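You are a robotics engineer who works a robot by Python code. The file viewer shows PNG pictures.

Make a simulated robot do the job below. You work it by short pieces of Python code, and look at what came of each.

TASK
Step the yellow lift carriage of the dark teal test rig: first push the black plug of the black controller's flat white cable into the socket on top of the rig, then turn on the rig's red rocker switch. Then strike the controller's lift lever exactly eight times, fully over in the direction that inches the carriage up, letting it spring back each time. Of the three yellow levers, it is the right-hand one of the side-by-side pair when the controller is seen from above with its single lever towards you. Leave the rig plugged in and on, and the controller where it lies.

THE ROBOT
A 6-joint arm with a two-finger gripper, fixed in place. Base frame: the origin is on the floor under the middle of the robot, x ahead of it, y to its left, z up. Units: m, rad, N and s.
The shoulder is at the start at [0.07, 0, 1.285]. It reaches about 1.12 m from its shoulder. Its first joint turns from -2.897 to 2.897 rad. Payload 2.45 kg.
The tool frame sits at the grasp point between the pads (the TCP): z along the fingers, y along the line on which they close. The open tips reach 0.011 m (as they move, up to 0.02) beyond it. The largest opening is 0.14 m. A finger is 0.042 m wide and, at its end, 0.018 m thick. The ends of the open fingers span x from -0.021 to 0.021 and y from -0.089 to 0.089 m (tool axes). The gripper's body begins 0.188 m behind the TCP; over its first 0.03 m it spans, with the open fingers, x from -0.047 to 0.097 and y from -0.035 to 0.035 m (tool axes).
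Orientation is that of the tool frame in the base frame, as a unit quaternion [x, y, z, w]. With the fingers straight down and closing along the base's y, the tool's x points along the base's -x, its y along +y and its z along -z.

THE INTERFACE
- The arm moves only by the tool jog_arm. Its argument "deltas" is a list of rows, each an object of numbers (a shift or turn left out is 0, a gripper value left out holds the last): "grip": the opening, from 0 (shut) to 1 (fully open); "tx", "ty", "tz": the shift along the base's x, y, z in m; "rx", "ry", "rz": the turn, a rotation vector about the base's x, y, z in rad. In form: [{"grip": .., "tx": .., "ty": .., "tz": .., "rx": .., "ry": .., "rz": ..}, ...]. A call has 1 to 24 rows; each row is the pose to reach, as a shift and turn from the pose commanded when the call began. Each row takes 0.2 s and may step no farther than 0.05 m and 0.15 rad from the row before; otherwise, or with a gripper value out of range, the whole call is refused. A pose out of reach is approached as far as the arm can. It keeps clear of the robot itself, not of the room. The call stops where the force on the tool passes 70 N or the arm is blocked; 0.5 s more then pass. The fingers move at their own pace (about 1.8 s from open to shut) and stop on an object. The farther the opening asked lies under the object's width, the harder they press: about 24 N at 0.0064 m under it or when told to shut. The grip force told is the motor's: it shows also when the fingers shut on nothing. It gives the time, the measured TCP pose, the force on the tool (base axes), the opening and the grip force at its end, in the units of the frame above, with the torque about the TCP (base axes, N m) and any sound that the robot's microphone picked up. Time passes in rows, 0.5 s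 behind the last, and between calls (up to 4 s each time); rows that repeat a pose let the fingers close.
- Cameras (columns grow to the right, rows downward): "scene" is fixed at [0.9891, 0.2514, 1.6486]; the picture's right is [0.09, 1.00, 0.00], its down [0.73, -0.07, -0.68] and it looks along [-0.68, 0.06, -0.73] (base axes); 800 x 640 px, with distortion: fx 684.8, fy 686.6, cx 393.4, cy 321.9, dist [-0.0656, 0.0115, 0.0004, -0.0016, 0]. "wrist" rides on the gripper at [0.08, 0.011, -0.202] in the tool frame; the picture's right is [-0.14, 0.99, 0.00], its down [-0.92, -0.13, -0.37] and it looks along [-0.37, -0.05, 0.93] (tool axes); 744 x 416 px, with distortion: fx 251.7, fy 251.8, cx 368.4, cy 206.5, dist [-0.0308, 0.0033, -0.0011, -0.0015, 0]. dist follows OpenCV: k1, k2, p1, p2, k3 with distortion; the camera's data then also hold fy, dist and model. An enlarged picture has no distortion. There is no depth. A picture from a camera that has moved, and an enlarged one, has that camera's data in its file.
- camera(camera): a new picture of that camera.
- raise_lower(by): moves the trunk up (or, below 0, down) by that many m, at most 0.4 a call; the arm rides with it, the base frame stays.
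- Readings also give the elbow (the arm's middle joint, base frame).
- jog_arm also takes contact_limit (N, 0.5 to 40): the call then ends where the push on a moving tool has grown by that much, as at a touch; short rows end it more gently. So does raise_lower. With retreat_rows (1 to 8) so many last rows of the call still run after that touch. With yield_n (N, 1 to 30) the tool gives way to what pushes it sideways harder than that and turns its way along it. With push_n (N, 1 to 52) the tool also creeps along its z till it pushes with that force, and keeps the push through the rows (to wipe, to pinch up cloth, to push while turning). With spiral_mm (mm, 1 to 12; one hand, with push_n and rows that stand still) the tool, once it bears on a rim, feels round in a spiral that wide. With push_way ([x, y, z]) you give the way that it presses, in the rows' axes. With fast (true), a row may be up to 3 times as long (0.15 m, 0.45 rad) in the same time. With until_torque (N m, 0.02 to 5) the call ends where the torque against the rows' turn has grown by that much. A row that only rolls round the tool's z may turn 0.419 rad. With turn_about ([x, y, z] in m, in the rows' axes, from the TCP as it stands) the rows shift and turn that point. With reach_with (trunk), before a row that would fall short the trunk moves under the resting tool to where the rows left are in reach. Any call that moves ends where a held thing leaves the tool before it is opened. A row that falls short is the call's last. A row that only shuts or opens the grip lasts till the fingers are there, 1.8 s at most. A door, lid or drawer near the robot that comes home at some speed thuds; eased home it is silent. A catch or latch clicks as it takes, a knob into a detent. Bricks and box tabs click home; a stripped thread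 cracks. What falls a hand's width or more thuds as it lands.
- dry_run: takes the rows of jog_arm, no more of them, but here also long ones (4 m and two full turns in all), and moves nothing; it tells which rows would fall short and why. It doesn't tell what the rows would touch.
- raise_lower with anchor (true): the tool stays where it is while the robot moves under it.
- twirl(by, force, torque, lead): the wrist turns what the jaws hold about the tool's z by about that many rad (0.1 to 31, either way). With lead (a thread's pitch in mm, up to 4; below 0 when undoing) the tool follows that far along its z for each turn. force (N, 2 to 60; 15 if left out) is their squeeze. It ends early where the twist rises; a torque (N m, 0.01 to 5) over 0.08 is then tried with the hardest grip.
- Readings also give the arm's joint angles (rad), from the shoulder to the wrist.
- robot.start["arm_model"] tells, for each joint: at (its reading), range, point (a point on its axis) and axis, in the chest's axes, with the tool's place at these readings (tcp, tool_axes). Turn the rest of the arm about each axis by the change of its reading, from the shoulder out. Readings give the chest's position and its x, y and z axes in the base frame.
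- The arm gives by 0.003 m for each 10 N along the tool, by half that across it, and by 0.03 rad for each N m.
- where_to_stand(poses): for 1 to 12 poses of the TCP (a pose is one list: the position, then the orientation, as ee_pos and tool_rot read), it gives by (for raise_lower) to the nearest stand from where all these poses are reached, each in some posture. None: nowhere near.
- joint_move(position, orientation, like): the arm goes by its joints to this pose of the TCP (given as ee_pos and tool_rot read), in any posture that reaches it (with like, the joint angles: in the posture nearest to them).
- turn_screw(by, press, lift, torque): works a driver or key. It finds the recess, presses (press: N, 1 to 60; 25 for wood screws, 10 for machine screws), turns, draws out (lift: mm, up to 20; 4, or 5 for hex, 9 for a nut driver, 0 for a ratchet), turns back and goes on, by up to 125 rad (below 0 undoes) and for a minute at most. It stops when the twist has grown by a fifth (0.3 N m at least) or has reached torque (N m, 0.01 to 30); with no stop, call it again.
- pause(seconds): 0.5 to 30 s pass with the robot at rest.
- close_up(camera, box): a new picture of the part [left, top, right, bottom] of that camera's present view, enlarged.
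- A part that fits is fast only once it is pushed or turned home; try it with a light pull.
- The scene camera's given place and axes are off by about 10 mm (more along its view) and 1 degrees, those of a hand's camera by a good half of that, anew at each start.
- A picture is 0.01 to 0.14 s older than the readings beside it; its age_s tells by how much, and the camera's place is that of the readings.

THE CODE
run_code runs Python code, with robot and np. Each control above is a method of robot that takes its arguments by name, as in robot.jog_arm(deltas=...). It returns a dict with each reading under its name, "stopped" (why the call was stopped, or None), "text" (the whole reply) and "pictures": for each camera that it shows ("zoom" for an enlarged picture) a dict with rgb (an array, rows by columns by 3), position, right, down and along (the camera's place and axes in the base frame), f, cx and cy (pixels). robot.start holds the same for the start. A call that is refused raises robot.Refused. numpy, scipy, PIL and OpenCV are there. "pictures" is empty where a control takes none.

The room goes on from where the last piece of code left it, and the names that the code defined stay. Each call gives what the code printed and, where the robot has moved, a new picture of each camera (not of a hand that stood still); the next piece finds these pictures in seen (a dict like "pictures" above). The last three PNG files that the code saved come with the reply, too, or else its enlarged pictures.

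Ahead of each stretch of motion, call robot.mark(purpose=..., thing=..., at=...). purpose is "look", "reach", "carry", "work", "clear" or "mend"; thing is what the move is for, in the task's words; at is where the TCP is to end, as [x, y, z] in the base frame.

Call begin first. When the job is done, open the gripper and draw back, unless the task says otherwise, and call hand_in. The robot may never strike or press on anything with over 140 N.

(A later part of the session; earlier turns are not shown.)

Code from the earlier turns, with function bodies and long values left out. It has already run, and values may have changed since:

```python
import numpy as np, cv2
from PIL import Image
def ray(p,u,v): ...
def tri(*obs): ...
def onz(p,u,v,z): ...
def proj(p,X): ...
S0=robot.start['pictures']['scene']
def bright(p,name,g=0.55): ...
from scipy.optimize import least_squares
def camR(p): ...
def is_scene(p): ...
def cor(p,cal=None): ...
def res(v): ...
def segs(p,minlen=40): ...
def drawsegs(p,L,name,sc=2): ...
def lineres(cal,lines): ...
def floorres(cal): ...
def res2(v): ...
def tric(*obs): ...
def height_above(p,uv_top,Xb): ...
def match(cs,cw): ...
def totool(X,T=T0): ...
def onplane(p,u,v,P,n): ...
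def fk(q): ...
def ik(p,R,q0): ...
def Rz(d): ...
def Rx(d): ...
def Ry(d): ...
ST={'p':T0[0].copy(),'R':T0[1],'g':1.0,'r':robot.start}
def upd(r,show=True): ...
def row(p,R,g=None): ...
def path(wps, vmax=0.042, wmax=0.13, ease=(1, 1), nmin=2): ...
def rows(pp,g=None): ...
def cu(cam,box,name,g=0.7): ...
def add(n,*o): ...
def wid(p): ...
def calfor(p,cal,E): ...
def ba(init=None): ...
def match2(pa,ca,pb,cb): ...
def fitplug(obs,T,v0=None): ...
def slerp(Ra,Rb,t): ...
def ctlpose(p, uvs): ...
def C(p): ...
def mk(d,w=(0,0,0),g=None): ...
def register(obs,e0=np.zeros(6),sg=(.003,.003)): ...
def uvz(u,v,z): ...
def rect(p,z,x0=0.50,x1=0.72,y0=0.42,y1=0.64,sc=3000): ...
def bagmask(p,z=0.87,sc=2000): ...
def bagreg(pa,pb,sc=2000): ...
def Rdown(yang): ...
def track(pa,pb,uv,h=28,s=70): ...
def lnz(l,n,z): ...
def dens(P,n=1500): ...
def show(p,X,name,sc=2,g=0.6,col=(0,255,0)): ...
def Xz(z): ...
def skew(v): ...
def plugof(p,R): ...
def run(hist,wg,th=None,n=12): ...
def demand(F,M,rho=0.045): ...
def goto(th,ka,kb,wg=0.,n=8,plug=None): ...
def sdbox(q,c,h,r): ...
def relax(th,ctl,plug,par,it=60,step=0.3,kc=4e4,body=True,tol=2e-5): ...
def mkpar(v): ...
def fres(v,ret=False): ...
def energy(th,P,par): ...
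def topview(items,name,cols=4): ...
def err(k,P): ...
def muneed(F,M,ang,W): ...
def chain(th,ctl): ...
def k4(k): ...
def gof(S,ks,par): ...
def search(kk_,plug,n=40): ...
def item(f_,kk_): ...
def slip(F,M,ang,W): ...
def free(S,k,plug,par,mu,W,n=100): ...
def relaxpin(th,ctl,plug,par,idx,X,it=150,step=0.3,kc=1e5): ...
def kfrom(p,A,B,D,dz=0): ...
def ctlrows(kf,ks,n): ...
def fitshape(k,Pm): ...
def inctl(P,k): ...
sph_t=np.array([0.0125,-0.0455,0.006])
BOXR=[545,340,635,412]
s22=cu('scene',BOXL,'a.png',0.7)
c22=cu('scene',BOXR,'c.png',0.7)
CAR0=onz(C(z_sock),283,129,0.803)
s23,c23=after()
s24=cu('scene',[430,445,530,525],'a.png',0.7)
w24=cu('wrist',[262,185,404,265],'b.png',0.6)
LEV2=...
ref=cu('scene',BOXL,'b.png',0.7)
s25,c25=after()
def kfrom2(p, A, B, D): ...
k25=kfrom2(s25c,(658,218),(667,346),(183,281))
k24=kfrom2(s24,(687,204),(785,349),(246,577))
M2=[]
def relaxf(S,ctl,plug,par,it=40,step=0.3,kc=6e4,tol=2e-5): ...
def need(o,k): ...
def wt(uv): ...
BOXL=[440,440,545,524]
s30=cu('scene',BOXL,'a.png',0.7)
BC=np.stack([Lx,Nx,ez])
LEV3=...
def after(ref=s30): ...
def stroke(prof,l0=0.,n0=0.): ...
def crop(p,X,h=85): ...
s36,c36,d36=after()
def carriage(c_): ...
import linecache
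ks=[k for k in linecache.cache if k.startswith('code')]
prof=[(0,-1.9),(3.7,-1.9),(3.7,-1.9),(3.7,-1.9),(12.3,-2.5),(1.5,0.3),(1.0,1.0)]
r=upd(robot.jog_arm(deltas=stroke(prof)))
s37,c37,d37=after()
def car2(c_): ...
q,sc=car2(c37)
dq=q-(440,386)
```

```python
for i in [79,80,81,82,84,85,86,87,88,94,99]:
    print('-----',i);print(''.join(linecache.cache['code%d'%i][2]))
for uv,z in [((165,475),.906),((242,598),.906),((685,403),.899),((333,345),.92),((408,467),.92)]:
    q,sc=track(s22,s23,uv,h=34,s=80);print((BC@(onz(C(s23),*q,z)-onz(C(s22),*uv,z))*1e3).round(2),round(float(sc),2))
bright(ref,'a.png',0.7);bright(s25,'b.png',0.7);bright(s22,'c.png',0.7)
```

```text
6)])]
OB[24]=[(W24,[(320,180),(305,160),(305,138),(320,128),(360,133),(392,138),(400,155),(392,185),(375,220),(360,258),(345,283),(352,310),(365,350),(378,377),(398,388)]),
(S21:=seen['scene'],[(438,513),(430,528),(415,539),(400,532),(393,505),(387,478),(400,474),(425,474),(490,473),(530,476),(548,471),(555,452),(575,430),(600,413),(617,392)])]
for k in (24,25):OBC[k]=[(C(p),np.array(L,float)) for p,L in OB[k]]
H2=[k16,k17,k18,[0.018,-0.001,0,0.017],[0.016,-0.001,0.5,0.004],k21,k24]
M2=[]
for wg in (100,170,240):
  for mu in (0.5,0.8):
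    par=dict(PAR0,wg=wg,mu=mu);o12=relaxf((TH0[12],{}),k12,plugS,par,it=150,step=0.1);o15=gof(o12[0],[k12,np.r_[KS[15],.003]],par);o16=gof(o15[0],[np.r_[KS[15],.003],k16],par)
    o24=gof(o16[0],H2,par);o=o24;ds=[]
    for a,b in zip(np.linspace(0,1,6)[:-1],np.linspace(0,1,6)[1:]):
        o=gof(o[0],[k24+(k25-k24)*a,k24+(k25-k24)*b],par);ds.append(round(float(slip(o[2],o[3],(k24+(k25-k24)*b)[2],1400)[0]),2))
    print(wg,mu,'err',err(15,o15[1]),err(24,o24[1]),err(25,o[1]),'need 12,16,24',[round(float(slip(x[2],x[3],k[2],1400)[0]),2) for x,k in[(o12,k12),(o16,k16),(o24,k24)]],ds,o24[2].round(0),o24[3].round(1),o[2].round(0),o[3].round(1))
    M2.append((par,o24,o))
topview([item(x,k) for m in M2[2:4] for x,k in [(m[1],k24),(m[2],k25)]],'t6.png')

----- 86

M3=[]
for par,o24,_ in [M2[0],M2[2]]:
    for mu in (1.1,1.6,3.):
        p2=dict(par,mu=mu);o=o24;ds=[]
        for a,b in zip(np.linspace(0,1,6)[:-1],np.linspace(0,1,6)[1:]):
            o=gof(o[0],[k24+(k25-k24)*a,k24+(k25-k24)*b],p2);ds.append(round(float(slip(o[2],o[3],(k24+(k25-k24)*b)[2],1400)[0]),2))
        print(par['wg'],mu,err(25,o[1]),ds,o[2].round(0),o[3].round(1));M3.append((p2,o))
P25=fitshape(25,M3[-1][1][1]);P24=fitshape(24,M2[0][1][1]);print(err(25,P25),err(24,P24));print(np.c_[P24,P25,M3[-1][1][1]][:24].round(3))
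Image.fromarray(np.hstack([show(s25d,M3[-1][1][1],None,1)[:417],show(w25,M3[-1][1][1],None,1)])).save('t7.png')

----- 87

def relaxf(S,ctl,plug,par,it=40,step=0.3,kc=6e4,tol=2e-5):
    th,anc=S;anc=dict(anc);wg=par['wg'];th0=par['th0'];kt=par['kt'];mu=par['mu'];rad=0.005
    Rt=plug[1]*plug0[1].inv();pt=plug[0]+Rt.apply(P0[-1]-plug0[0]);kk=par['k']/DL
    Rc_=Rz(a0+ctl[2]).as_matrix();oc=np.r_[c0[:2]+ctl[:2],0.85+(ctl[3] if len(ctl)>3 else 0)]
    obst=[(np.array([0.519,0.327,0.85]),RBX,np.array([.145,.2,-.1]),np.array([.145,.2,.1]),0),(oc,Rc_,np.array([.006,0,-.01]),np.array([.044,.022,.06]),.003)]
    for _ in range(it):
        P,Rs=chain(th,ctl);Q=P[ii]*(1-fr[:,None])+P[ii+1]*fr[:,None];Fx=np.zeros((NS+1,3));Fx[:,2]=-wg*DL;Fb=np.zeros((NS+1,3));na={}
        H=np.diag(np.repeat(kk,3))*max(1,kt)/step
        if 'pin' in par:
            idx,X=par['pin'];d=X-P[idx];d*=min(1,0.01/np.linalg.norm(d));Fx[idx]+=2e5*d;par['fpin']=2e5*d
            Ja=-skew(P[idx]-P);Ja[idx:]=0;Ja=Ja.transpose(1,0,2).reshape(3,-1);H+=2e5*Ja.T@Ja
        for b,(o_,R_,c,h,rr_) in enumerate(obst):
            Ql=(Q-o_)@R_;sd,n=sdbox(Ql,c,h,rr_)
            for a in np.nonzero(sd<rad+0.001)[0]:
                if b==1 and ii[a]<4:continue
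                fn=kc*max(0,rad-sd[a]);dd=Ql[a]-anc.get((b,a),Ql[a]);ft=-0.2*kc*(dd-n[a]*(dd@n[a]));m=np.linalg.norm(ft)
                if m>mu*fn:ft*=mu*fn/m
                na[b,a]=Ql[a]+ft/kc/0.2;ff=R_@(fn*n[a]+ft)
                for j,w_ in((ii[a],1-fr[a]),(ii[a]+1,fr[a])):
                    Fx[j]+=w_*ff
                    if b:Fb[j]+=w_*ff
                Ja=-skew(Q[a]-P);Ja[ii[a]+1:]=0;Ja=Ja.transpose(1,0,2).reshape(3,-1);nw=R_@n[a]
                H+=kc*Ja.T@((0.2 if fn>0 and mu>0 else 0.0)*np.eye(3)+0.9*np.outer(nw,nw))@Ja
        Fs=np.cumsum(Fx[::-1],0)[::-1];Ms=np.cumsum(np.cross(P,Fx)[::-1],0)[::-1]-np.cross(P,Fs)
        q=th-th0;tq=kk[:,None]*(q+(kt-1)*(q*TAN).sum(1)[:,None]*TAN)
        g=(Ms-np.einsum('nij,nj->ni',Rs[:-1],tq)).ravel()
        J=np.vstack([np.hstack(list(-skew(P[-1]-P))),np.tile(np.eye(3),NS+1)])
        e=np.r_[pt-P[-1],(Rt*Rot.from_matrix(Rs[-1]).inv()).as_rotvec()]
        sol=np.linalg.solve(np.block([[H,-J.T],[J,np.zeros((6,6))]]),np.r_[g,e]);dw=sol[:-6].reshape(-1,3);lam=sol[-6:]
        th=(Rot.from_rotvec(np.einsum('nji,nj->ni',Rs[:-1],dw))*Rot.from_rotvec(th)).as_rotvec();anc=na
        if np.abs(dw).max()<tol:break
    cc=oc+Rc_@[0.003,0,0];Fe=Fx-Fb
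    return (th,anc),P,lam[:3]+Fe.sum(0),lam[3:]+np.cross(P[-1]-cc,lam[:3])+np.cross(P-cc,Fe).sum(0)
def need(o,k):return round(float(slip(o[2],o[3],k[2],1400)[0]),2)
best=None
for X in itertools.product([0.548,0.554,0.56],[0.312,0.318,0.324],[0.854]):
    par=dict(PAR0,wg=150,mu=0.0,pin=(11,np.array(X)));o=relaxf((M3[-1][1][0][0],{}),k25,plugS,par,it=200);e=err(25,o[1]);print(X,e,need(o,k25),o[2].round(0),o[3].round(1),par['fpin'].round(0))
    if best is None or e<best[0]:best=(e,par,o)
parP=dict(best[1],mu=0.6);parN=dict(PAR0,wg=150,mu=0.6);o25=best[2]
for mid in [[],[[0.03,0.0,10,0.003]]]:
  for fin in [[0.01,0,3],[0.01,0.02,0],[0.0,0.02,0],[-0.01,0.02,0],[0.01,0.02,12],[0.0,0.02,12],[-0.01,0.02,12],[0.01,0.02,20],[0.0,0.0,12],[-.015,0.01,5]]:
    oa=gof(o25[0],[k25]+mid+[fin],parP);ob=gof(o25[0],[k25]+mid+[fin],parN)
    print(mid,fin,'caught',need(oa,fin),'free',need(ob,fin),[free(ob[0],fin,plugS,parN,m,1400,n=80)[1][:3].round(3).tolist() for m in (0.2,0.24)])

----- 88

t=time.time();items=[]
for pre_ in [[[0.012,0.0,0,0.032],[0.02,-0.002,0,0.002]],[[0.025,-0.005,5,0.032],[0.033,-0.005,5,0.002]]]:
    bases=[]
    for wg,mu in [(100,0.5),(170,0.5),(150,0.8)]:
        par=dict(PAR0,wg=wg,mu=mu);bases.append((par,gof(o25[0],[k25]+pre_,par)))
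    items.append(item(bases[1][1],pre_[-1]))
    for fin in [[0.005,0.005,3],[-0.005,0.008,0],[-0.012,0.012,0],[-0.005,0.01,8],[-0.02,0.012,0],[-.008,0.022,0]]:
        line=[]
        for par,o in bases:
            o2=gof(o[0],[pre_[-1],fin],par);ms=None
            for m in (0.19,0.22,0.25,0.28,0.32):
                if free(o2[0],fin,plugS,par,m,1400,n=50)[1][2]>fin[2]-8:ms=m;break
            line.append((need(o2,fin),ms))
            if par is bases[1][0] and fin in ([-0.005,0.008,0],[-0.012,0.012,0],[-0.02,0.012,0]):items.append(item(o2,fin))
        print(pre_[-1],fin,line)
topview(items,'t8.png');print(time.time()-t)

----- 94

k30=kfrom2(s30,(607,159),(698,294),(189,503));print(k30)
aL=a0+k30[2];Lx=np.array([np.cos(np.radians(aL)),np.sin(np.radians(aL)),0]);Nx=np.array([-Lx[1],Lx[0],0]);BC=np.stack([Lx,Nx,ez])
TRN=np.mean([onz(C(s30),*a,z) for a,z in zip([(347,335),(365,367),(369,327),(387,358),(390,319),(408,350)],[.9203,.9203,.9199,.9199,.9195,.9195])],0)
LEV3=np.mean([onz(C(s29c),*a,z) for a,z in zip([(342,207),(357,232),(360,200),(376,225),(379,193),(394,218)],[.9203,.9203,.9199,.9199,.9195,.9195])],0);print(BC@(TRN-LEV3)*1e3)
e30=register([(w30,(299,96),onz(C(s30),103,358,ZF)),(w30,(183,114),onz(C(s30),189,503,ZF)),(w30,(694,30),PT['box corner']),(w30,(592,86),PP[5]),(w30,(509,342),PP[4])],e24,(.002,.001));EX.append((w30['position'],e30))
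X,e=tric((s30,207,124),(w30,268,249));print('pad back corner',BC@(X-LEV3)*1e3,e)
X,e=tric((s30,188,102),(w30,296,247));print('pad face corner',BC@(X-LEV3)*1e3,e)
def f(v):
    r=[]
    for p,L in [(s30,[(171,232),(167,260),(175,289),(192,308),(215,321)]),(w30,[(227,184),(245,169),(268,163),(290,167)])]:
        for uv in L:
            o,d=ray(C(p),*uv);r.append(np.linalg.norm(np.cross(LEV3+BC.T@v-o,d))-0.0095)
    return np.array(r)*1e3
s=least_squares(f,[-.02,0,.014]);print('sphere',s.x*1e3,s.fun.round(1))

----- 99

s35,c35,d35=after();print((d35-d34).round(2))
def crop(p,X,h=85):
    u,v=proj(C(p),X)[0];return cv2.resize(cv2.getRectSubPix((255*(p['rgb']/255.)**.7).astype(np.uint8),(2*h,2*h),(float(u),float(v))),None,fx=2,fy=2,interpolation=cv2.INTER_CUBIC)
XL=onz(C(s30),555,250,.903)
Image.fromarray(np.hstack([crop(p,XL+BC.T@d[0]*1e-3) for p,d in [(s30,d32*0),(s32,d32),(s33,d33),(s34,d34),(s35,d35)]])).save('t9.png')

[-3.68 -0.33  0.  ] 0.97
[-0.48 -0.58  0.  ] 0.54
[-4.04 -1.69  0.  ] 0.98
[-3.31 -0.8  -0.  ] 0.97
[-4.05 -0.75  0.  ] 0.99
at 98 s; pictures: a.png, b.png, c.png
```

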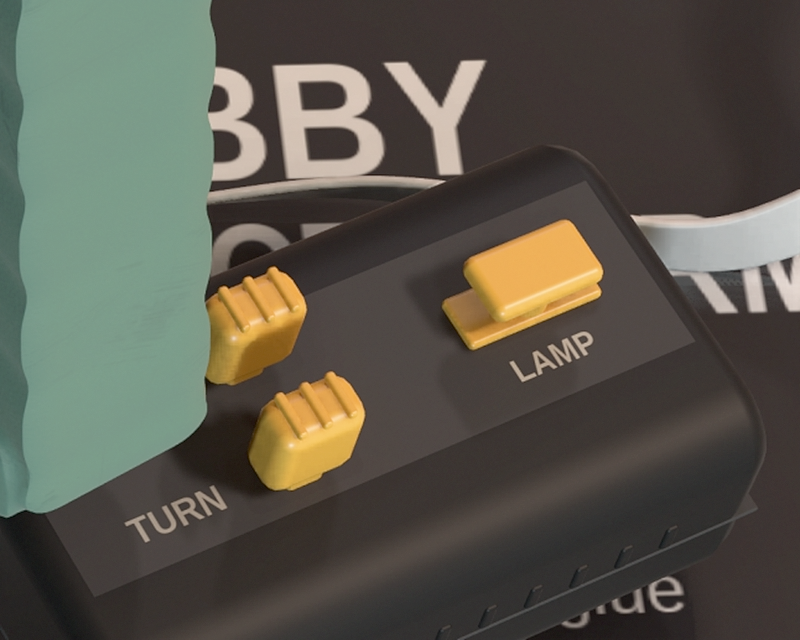

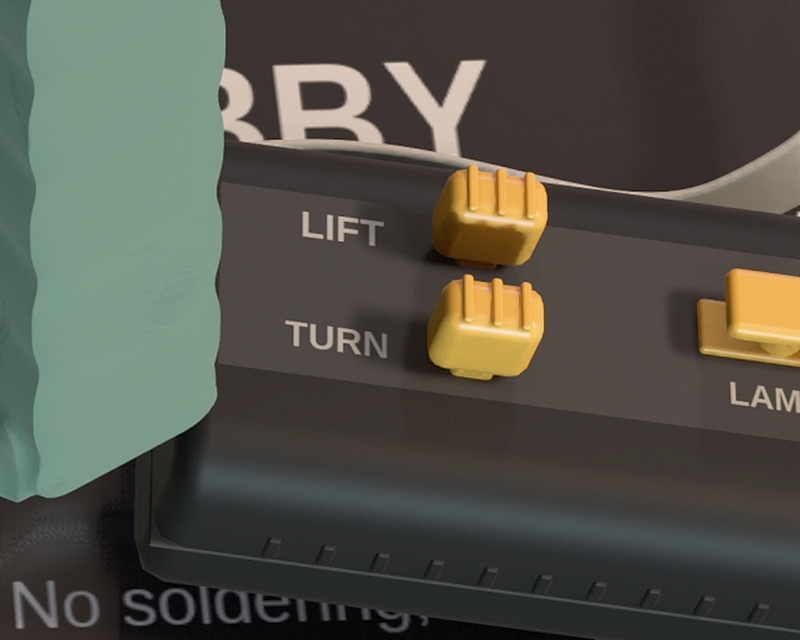

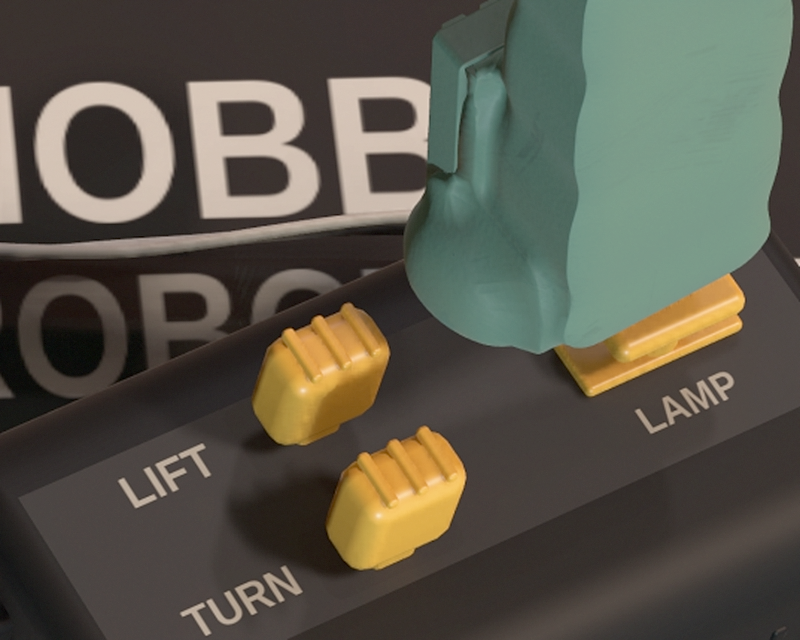

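```python
def f(v):
    r=[]
    for p,L in [(s24,[(70,400),(66,428),(74,457),(92,477),(115,490)]),(w24,[(226,47),(246,30),(276,21),(302,25)])]:
        for uv in L:
            o,d=ray(C(p),*uv);r.append(np.linalg.norm(np.cross(LEV2+BC.T@v-o,d))-0.0095)
    return np.array(r)*1e3
s=least_squares(f,[-.045,0,.003]);print('rear sphere',s.x*1e3,s.fun.round(1),'sph_t',sph_t)
print(k24,k25)
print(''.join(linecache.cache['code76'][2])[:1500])
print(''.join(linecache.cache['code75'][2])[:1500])
```

```text
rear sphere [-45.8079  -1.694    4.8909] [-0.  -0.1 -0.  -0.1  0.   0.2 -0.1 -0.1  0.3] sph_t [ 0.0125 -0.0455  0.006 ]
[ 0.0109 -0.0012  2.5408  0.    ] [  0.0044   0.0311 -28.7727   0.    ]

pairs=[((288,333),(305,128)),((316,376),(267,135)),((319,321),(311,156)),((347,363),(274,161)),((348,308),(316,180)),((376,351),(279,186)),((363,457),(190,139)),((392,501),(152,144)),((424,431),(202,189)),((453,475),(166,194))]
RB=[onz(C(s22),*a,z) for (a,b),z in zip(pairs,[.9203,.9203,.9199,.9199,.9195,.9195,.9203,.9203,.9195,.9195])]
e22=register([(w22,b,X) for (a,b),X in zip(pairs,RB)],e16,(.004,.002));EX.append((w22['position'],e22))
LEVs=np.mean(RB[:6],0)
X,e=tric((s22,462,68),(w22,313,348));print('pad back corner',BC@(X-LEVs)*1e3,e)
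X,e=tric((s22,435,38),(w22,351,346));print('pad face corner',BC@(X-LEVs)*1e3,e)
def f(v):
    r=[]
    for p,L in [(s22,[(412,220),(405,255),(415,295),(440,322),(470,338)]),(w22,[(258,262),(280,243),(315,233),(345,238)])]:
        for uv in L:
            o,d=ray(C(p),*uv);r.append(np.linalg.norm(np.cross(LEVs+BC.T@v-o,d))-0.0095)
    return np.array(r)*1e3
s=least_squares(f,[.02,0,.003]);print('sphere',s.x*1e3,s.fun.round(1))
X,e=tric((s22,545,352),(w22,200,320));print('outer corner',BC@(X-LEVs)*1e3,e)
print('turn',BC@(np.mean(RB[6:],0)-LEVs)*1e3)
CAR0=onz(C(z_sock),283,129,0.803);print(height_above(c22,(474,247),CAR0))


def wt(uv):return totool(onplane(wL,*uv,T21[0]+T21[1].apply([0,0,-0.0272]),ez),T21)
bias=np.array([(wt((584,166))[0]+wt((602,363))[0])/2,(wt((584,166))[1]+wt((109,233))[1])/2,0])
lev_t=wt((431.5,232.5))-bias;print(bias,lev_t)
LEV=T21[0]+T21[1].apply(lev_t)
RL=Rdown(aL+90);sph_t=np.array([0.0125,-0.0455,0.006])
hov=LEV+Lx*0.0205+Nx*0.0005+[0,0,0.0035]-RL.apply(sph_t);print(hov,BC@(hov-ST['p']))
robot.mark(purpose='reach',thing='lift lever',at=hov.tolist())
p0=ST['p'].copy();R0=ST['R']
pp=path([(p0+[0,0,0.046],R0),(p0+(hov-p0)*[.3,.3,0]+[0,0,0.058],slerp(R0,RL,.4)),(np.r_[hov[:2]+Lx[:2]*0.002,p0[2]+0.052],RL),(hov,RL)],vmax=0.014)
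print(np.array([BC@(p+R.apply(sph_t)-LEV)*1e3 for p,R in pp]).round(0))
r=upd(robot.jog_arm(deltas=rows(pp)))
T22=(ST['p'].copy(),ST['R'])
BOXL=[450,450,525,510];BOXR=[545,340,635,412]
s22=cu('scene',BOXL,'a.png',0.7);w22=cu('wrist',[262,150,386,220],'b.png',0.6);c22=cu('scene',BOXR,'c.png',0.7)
at 98 s; pictures: none, as the robot has not moved
```

```python
robot.mark(purpose='work',thing='lift lever',at=(ST['p']+lnz(12.3,0,-3.5)).tolist())
profP=[(0,-1.9),(5.5,-1.9),(12.3,-2.5),(1.5,0.3),(1.2,1.0)]
r=upd(robot.jog_arm(deltas=stroke(profP)));r38=r
s38,c38,d38=after();print((d38-d37).round(2))
def car3(c_):
    q,sc=car2(c_);return round((height_above(c_,np.array([512.1,131.])+q-(440,386)+[6,-7],CAR0)[2]-0.8028)*1e3,2),round(float(sc),2)
print('carriage',car3(c38))
```

```text
time_s: 99.6
ee_pos: [0.5627, 0.3827, 0.9378]
tool_rot: [0.816, -0.579, 0.001, 0.0]
ft_force: [0.5, 0.9, -0.4]
ft_torque: [0.0, 0.0, 0.0]
gripper_width: 0.0727
finger_force: 0.1
joint angles: [-0.661, 0.871, 0.0, 1.56, -0.005, 0.71, -1.243]
elbow: [0.3404, 0.2127, 1.5228]
joints allow a turn about the tool's z of: [4.189, -1.745]
trunk travel left (down, up): [-0.095, 0.135]
chest position: [0.0406, -0.0001, 1.2849]
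chest axes: [[1.0, 0.0, 0.0], [0.0, 1.0, 0.0002], [0.0, -0.0002, 1.0]]
LAMP text [11.15 -3.06  0.  ] 0.86
TURN text [11.32  0.87  0.  ] 0.9
lamp lever [12.23 -3.29  0.  ] 0.98
turn lever [11.24 -0.44  0.  ] 0.97
finger px [8.7233 2.0826] carriage (np.float64(2.93), array([554.3, 273.9]), 0.91)
[[-0.02 -0.13  0.  ]
 [ 0.04 -0.03  0.  ]
 [ 1.36 -0.25  0.  ]
 [ 0.05 -0.02 -0.  ]]
carriage (np.float64(48.5), 0.86)
at 100 s; pictures: scene, wrist, a.png, c.png
```

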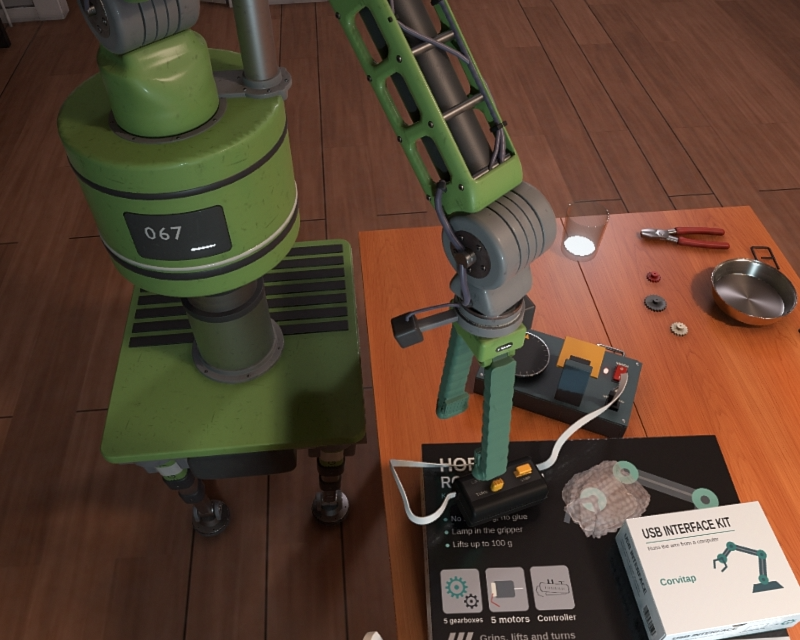

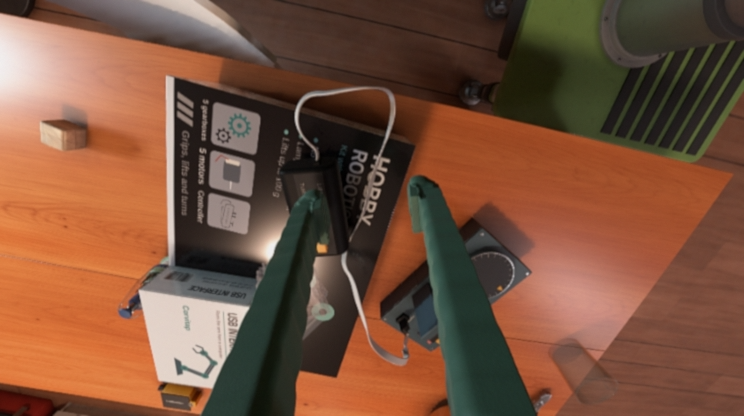

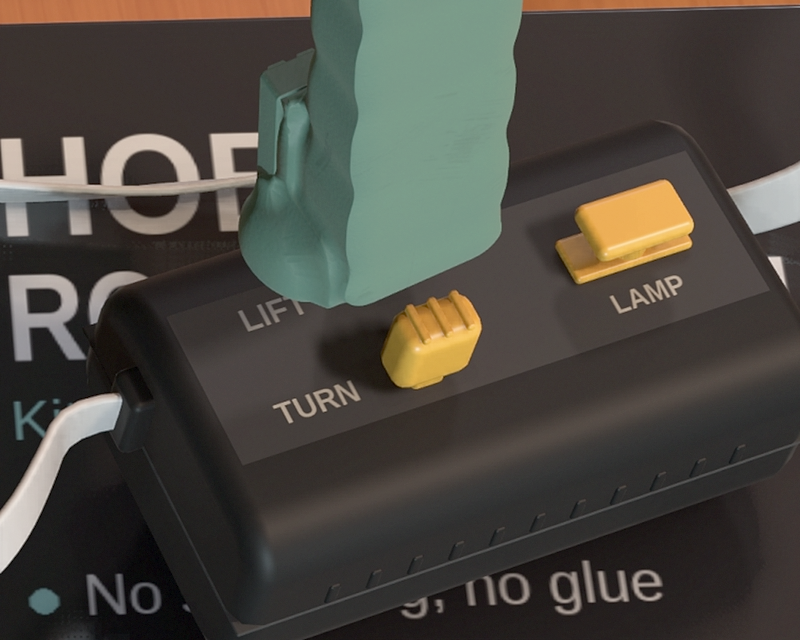

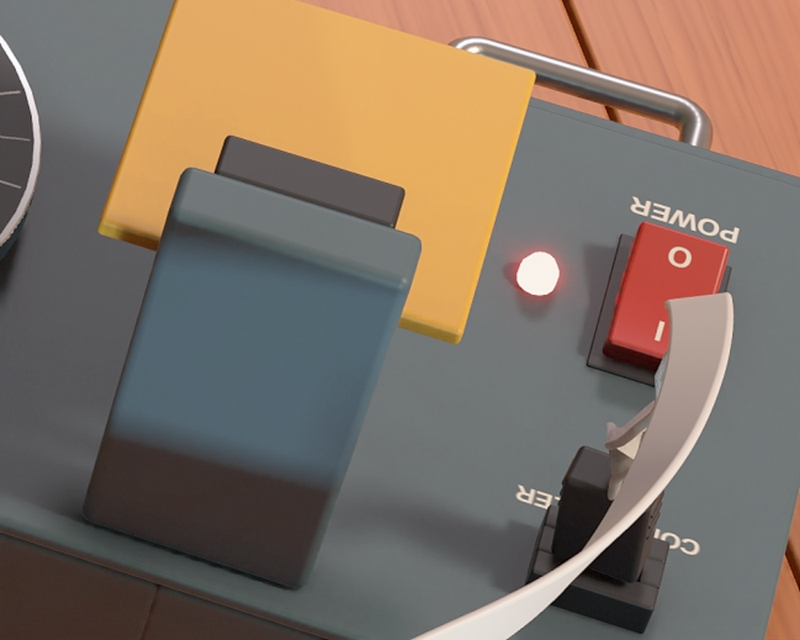

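```python
Xf=LEV3+lnz(-21.7,6.5,40)
J=np.stack([(proj(C(s30),Xf+lnz(*e))-proj(C(s30),Xf))[0] for e in np.eye(3)],1);print(J)
for k in ['s30','s31','s32','s33','s34','s35','s36','s37','s38']:
    p=globals()[k];o=[]
    for uv in [(292,105),(290,160),(345,215)]:
        q,sc=track(s38,p,uv,h=20,s=110);o.append(((q-uv).round(1).tolist(),round(float(sc),2)))
    q=np.array(o[0][0]);print(k,o,'l,z if n=0',np.linalg.solve(J[:,[0,2]],q).round(2))
w38=cu('wrist',[262,170,386,240],'b.png',0.6)
```

```text
[[ 5.7013 -3.2347  0.4695]
 [-2.5127 -5.1934 -3.3379]]
s30 [([-73.3, 27.3], 0.98), ([-72.8, 27.9], 0.98), ([-70.1, -54.2], 1.0)] l,z if n=0 [-12.99   1.6 ]
s31 [([-79.7, 33.0], 0.99), ([-79.0, 32.6], 0.99), ([-80.0, 32.2], 1.0)] l,z if n=0 [-14.04   0.68]
s32 [([-80.6, 32.4], 0.98), ([-79.9, 32.2], 0.99), ([-81.0, 32.3], 1.0)] l,z if n=0 [-14.22   1.  ]
s33 [([-56.7, 21.6], 0.98), ([-56.0, 21.3], 0.99), ([-57.0, 22.0], 1.0)] l,z if n=0 [-10.03   1.08]
s34 [([-17.0, 8.4], 0.99), ([-16.9, 8.6], 0.99), ([-17.1, 7.6], 1.0)] l,z if n=0 [-2.96 -0.29]
s35 [([-19.8, 9.7], 0.99), ([-19.3, 9.2], 0.97), ([-20.0, 9.9], 1.0)] l,z if n=0 [-3.45 -0.31]
s36 [([-7.9, 7.8], 0.99), ([-7.9, 7.8], 0.99), ([-7.9, 8.5], 1.0)] l,z if n=0 [-1.27 -1.38]
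s37 [([-1.3, -1.1], 0.99), ([-1.4, -1.5], 0.97), ([-1.1, -2.2], 1.0)] l,z if n=0 [-0.27  0.53]
s38 [([-0.0, 0.0], 1.0), ([-0.0, -0.0], 1.0), ([0.0, -0.0], 1.0)] l,z if n=0 [ 0. -0.]
at 100 s; pictures: b.png
```

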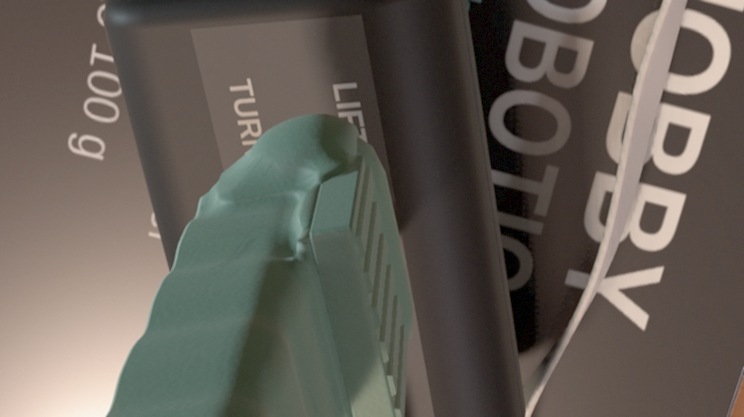

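```python
H=np.array([0.01,2.63,11.89,17.89,24.54,35.28,44.48,48.5]);print((np.diff(H)/0.6643).round(2))
rng=np.random.default_rng(0);N=60000
thr=rng.normal(8.9,0.7,N);a=thr*rng.normal(0.40,0.045,N);m=rng.uniform(.1,.22,N)
Ff=np.exp(rng.uniform(np.log(.15),np.log(1.5),N));k=Ff/thr;tc=rng.uniform(0.003,0.04,N)
M=rng.uniform(0,0.7,N);xs=rng.uniform(0.5,12,N);Fp=np.exp(rng.uniform(np.log(.03),np.log(.5),N))
gap=17-thr-rng.normal(2.5,1.2,N);tau=rng.uniform(.04,.09,N);ph=rng.integers(0,100,N)
dt=5e-4;xf=np.zeros(N);x=np.zeros(N);v=np.zeros(N);de=np.zeros(N);pk=np.zeros(N);tk=np.zeros(N,int)
for i in range(int(1.4/dt)):
    t=i*dt;aim=np.interp(t,[0,.2,.4,.6,.8,1,1.2],[0,3,10.2,17.5,17.5,9,2]);vf=(aim-xf)/tau;xf+=vf*dt
    g=xf-gap-x;free_=np.minimum(de,thr)*(1-dt/tc);con=g>=free_;de=np.where(con,g,free_)
    F=np.where(con,np.maximum(0,k*(de+tc*(vf-v))+3*np.maximum(0,de-thr)),0)
    net=F+np.minimum(-M+M*x/xs,Fp);v=np.maximum(0,v+net/m*1e3*dt);x=np.minimum(x+v*dt,37)
    pk=np.maximum(pk,de/thr);tk+=((i+ph)%100==0)&(de>a)
ok=(tk==4)&(x>30)&(pk<0.99);print(ok.sum(),np.percentile(pk[ok],[5,25,50,75,95]).round(2),[(t_,round(float((pk[ok]>t_).mean()),2)) for t_ in (.5,.6,.65,.7,.75,.8,.9)])
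```

```text
[ 3.94 13.94  9.03 10.01 16.17 13.85  6.05]
4993 [0.58 0.69 0.76 0.83 0.93] [(0.5, 0.99), (0.6, 0.93), (0.65, 0.84), (0.7, 0.71), (0.75, 0.53), (0.8, 0.35), (0.9, 0.1)]
at 100 s; pictures: none, as the robot has not moved
```

```python
TH=[(.5,.07),(.55,.03),(.6,.17),(.66,.10),(.7,.2),(.75,.13),(.8,.2),(.87,.1)]
def rep(nm,s):
    s=s&ok;print(nm,s.sum(),np.percentile(pk[s],[5,25,50,75,95]).round(2),'P(count|separate)',round(sum(w*(pk[s]>t_).mean() for t_,w in TH),2),'Ff',np.percentile(Ff[s],[10,50,90]).round(2),'M',np.percentile(M[s],[10,50,90]).round(2))
rep('all',ok);rep('x*>3.5',xs>3.5);rep('x*>3.5,M<.3',(xs>3.5)&(M<.3));rep('x*>6',xs>6);rep('Fp<.1',(Fp<.1)&(xs>3.5));rep('Fp>.2',(Fp>.2)&(xs>3.5));rep('Ff<.4',(Ff<.4)&(xs>3.5));rep('Ff>.7',(Ff>.7)&(xs>3.5))
for par,o24,o in M2:
    oo=o24;ds=[need(o24,k24)]
    for a_,b_ in zip(np.linspace(0,1,11)[:-1],np.linspace(0,1,11)[1:]):
        oo=gof(oo[0],[k24+(k25-k24)*a_,k24+(k25-k24)*b_],par);ds.append(need(oo,k24+(k25-k24)*b_))
    print(par['wg'],par['mu'],ds)
```

```text
all 4993 [0.58 0.69 0.76 0.83 0.93] P(count|separate) 0.63 Ff [0.23 0.55 0.9 ] M [0.11 0.36 0.63]
x*>3.5 3815 [0.58 0.67 0.74 0.81 0.91] P(count|separate) 0.58 Ff [0.24 0.57 0.92] M [0.11 0.36 0.63]
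x*>3.5,M<.3 1548 [0.55 0.63 0.69 0.76 0.86] P(count|separate) 0.47 Ff [0.19 0.33 0.49] M [0.07 0.17 0.27]
x*>6 2730 [0.57 0.66 0.72 0.79 0.89] P(count|separate) 0.55 Ff [0.24 0.59 0.95] M [0.11 0.36 0.63]
Fp<.1 1550 [0.58 0.67 0.74 0.81 0.91] P(count|separate) 0.58 Ff [0.24 0.57 0.92] M [0.11 0.36 0.63]
Fp>.2 1317 [0.58 0.67 0.74 0.81 0.91] P(count|separate) 0.59 Ff [0.24 0.57 0.92] M [0.11 0.35 0.64]
Ff<.4 1100 [0.55 0.63 0.7  0.77 0.87] P(count|separate) 0.48 Ff [0.18 0.28 0.38] M [0.06 0.13 0.23]
Ff>.7 1331 [0.6  0.69 0.74 0.81 0.9 ] P(count|separate) 0.62 Ff [0.73 0.85 1.04] M [0.45 0.58 0.68]
100 0.5 [0.3, 0.3, 0.31, 0.31, 0.32, 0.32, 0.33, 0.33, 0.33, 0.34, 0.35]
100 0.8 [0.31, 0.25, 0.25, 0.26, 0.28, 0.3, 0.3, 0.31, 0.31, 0.32, 0.33]
170 0.5 [0.28, 0.29, 0.29, 0.29, 0.3, 0.3, 0.31, 0.31, 0.31, 0.32, 0.32]
170 0.8 [0.34, 0.27, 0.25, 0.26, 0.27, 0.28, 0.29, 0.3, 0.31, 0.32, 0.32]
240 0.5 [0.27, 0.27, 0.27, 0.28, 0.28, 0.28, 0.29, 0.29, 0.3, 0.3, 0.3]
240 0.8 [0.37, 0.36, 0.36, 0.35, 0.35, 0.34, 0.33, 0.33, 0.33, 0.33, 0.33]
at 100 s; pictures: none, as the robot has not moved
```

```python
robot.mark(purpose='work',thing='lift lever',at=(ST['p']+lnz(13.5,0,-3.5)).tolist())
r=upd(robot.jog_arm(deltas=stroke([(0,-1.9),(6,-1.9),(13.5,-2.5),(3,0.3),(2.5,3.0)])));r39=r
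s39,c39,d39=after();print((d39-d38).round(2))
print('carriage',car3(c39))
```

```text
time_s: 101.0
ee_pos: [0.5633, 0.3859, 0.9402]
tool_rot: [0.816, -0.579, 0.001, 0.0]
ft_force: [0.2, -0.8, 0.1]
ft_torque: [0.02, 0.02, -0.02]
gripper_width: 0.0727
finger_force: 0.0
joint angles: [-0.667, 0.869, 0.0, 1.555, -0.005, 0.717, -1.237]
elbow: [0.3376, 0.2121, 1.5235]
joints allow a turn about the tool's z of: [4.189, -1.745]
trunk travel left (down, up): [-0.095, 0.135]
chest position: [0.0407, 0.0001, 1.2849]
chest axes: [[1.0, 0.0, -0.0001], [0.0, 1.0, 0.0001], [0.0001, -0.0001, 1.0]]
heard: thud
LAMP text [13.18 -3.93  0.  ] 0.85
TURN text [13.37  0.54  0.  ] 0.87
lamp lever [14.12 -4.2   0.  ] 0.97
turn lever [13.24 -1.    0.  ] 0.96
finger px [8.7344 2.11  ] carriage (np.float64(2.93), array([554.3, 273.9]), 0.91)
[[ 2.03 -0.86  0.  ]
 [ 2.05 -0.34  0.  ]
 [ 1.89 -0.91  0.  ]
 [ 2.   -0.56  0.  ]]
carriage (np.float64(53.77), 0.8)
at 101 s; pictures: scene, wrist, a.png, c.png
```

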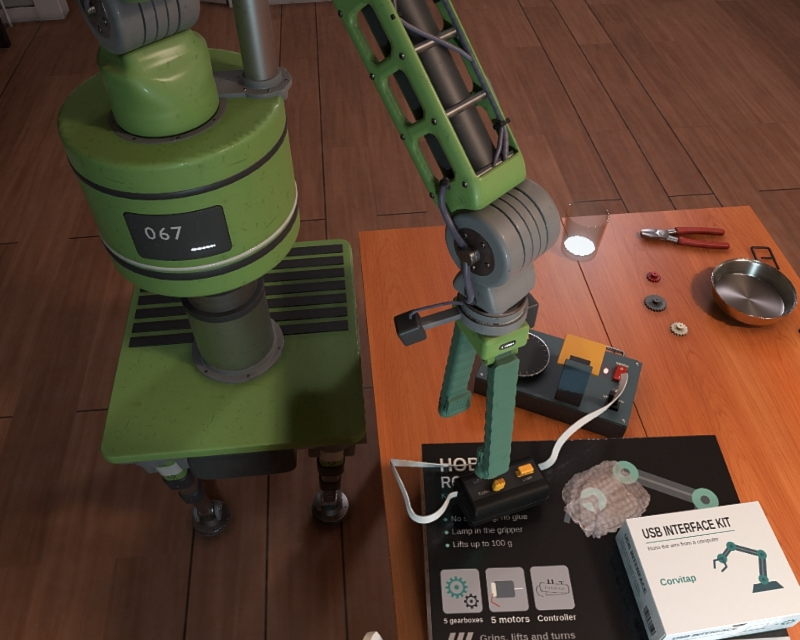

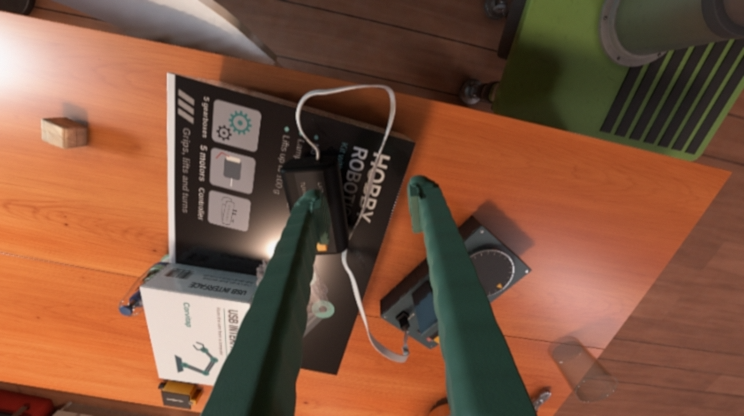

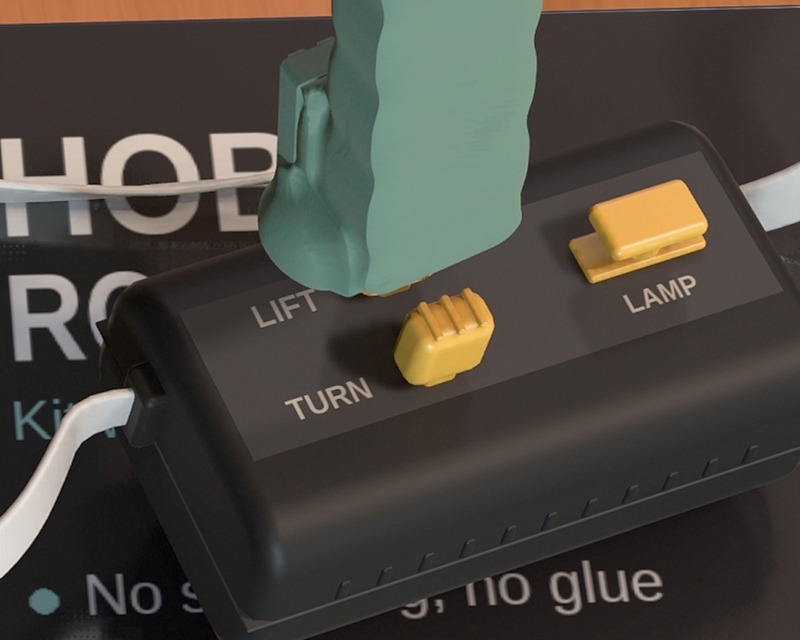

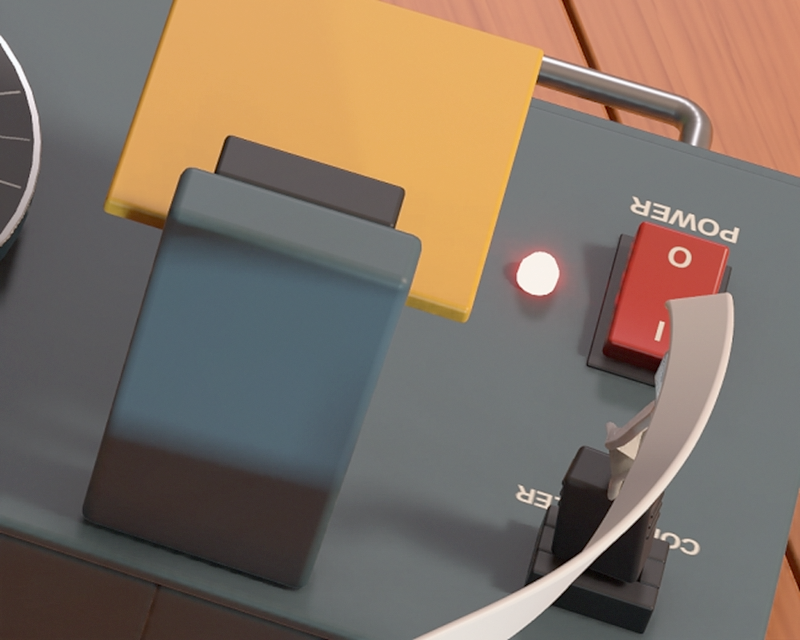

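```python
robot.mark(purpose='clear',thing='lift lever',at=(ST['p']+[-0.03,-0.04,0.16]).tolist())
rr=[mk([0,0,0.012])]+[mk([-0.03*u,-0.04*u,z],g=1.0) for u,z in [(0,0.04),(0.15,0.075),(0.45,0.11),(0.8,0.142),(1,0.16)]]
r=upd(robot.jog_arm(deltas=rr))
s40=cu('scene',BOXL,'a.png',0.7);c40=cu('scene',[470,300,660,452],'b.png',0.7)
c40r=robot.close_up(camera='scene',box=BOXR)['pictures']['zoom'];print('carriage',car3(c40r))
for nm,uv,z in [('LAMP text',(660,294),.899),('TURN text',(330,402),.906),('turn lever',(452,312),.92)]:
    q,sc=track(s39,s40,uv);print(nm,(BC@(onz(C(s40),*q,z)-onz(C(s39),*uv,z))*1e3).round(2),round(float(sc),2))
S40=robot.camera(camera='scene')['pictures']['scene']
Image.fromarray(np.hstack([S0['rgb'][180:,340:],S40['rgb'][180:,340:]])).resize((1610,805),Image.BICUBIC).save('c.png')
print('controller',kfrom2(s40,(702,152),(781,292),(255,458)))
```

```text
time_s: 102.7
ee_pos: [0.5334, 0.3438, 1.1004]
tool_rot: [0.816, -0.579, 0.002, -0.004]
ft_force: [-0.2, 0.9, 0.0]
ft_torque: [0.02, 0.0, -0.01]
gripper_width: 0.1399
finger_force: 0.0
joint angles: [-0.641, 0.532, 0.0, 1.696, -0.003, 0.906, -1.265]
elbow: [0.2663, 0.1461, 1.6232]
joints allow a turn about the tool's z of: [4.189, -1.745]
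trunk travel left (down, up): [-0.095, 0.135]
chest position: [0.0406, 0.0003, 1.2849]
chest axes: [[1.0, 0.0, 0.0], [0.0, 1.0, -0.0001], [0.0, 0.0001, 1.0]]
carriage (np.float64(53.8), 0.8)
LAMP text [ 0. -0.  0.] 1.0
TURN text [ 0.  0. -0.] 1.0
turn lever [0.01 0.04 0.  ] 0.94
controller [-0.0051  0.0199 -2.4213  0.    ]
at 103 s; pictures: scene, wrist, a.png, b.png, c.png
```

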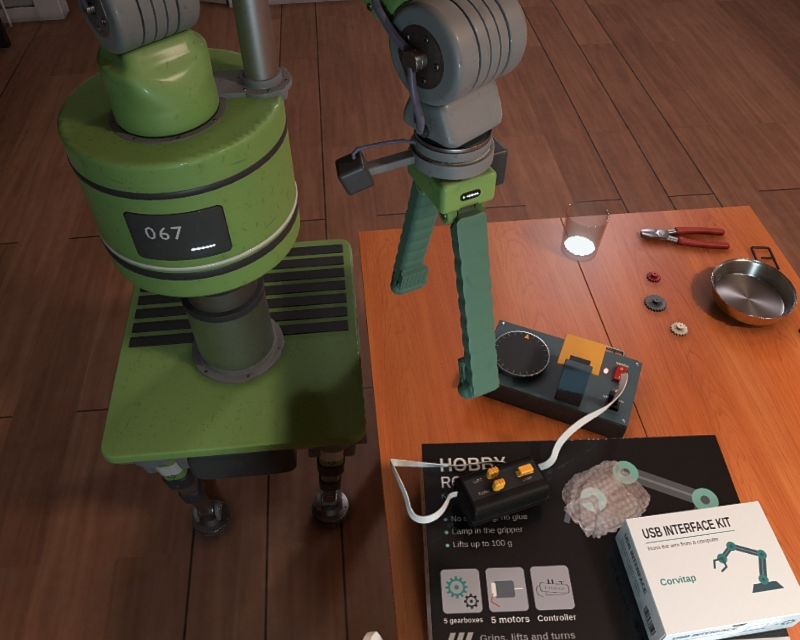

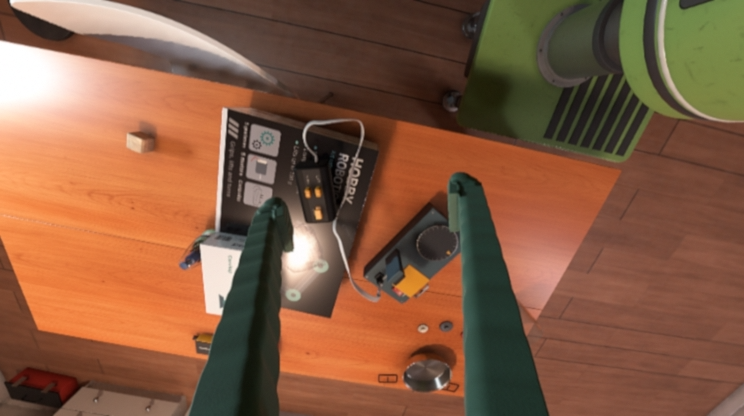

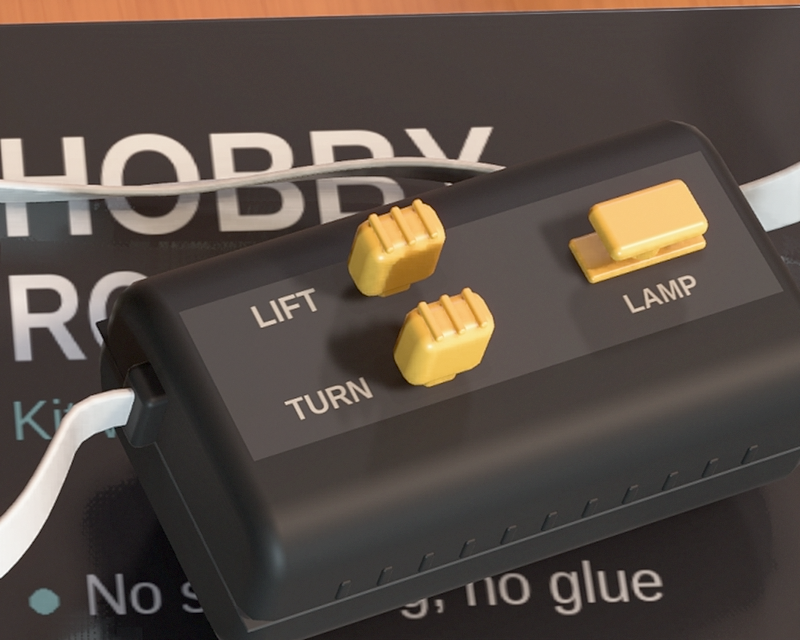

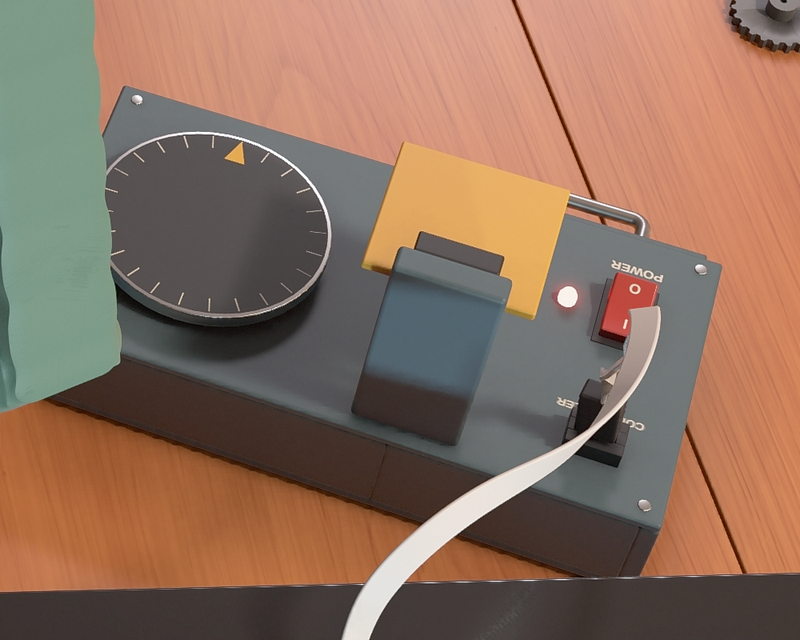

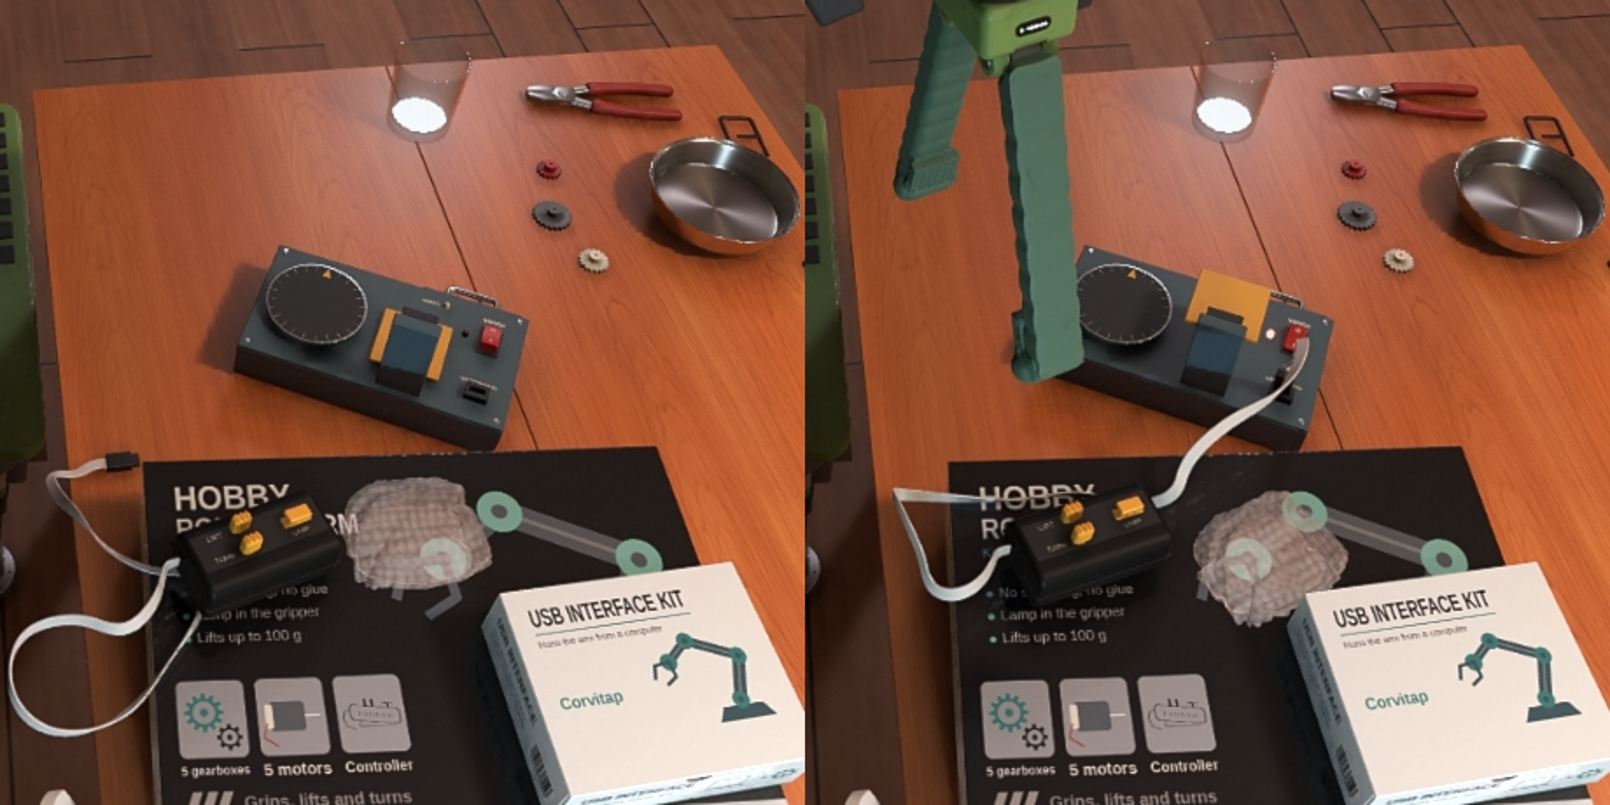

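```python
print(bagreg(S0,S40))
s41=robot.close_up(camera='scene',box=BOXL)['pictures']['zoom']
print(track(s40,s41,(660,294)),track(s40,s41,(330,402)))
```

```text
[0.6124 0.5145 0.87  ] [[ 0.799  22.      0.0225  0.03  ]
 [ 0.799  20.      0.0225  0.03  ]
 [ 0.791  18.      0.0225  0.03  ]
 [ 0.787  24.      0.0225  0.03  ]
 [ 0.776  16.      0.0225  0.03  ]
 [ 0.763  26.      0.0225  0.0315]]
None
(array([659.9999, 293.9984]), np.float32(0.9997055)) (array([330.0005, 401.9992]), np.float32(0.9997164))
at 103 s; pictures: 231_zoom.png
```

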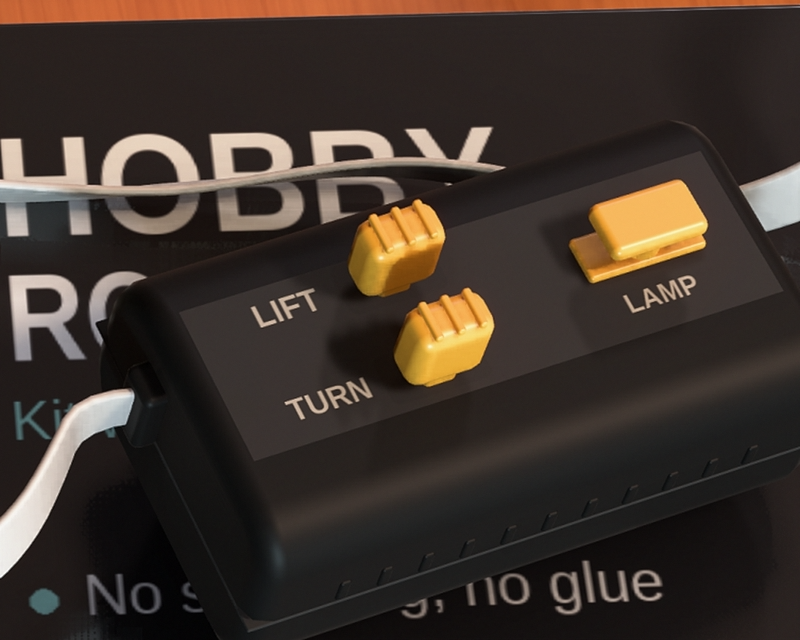

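Request:
hand_in()

```text
Handed in.
```

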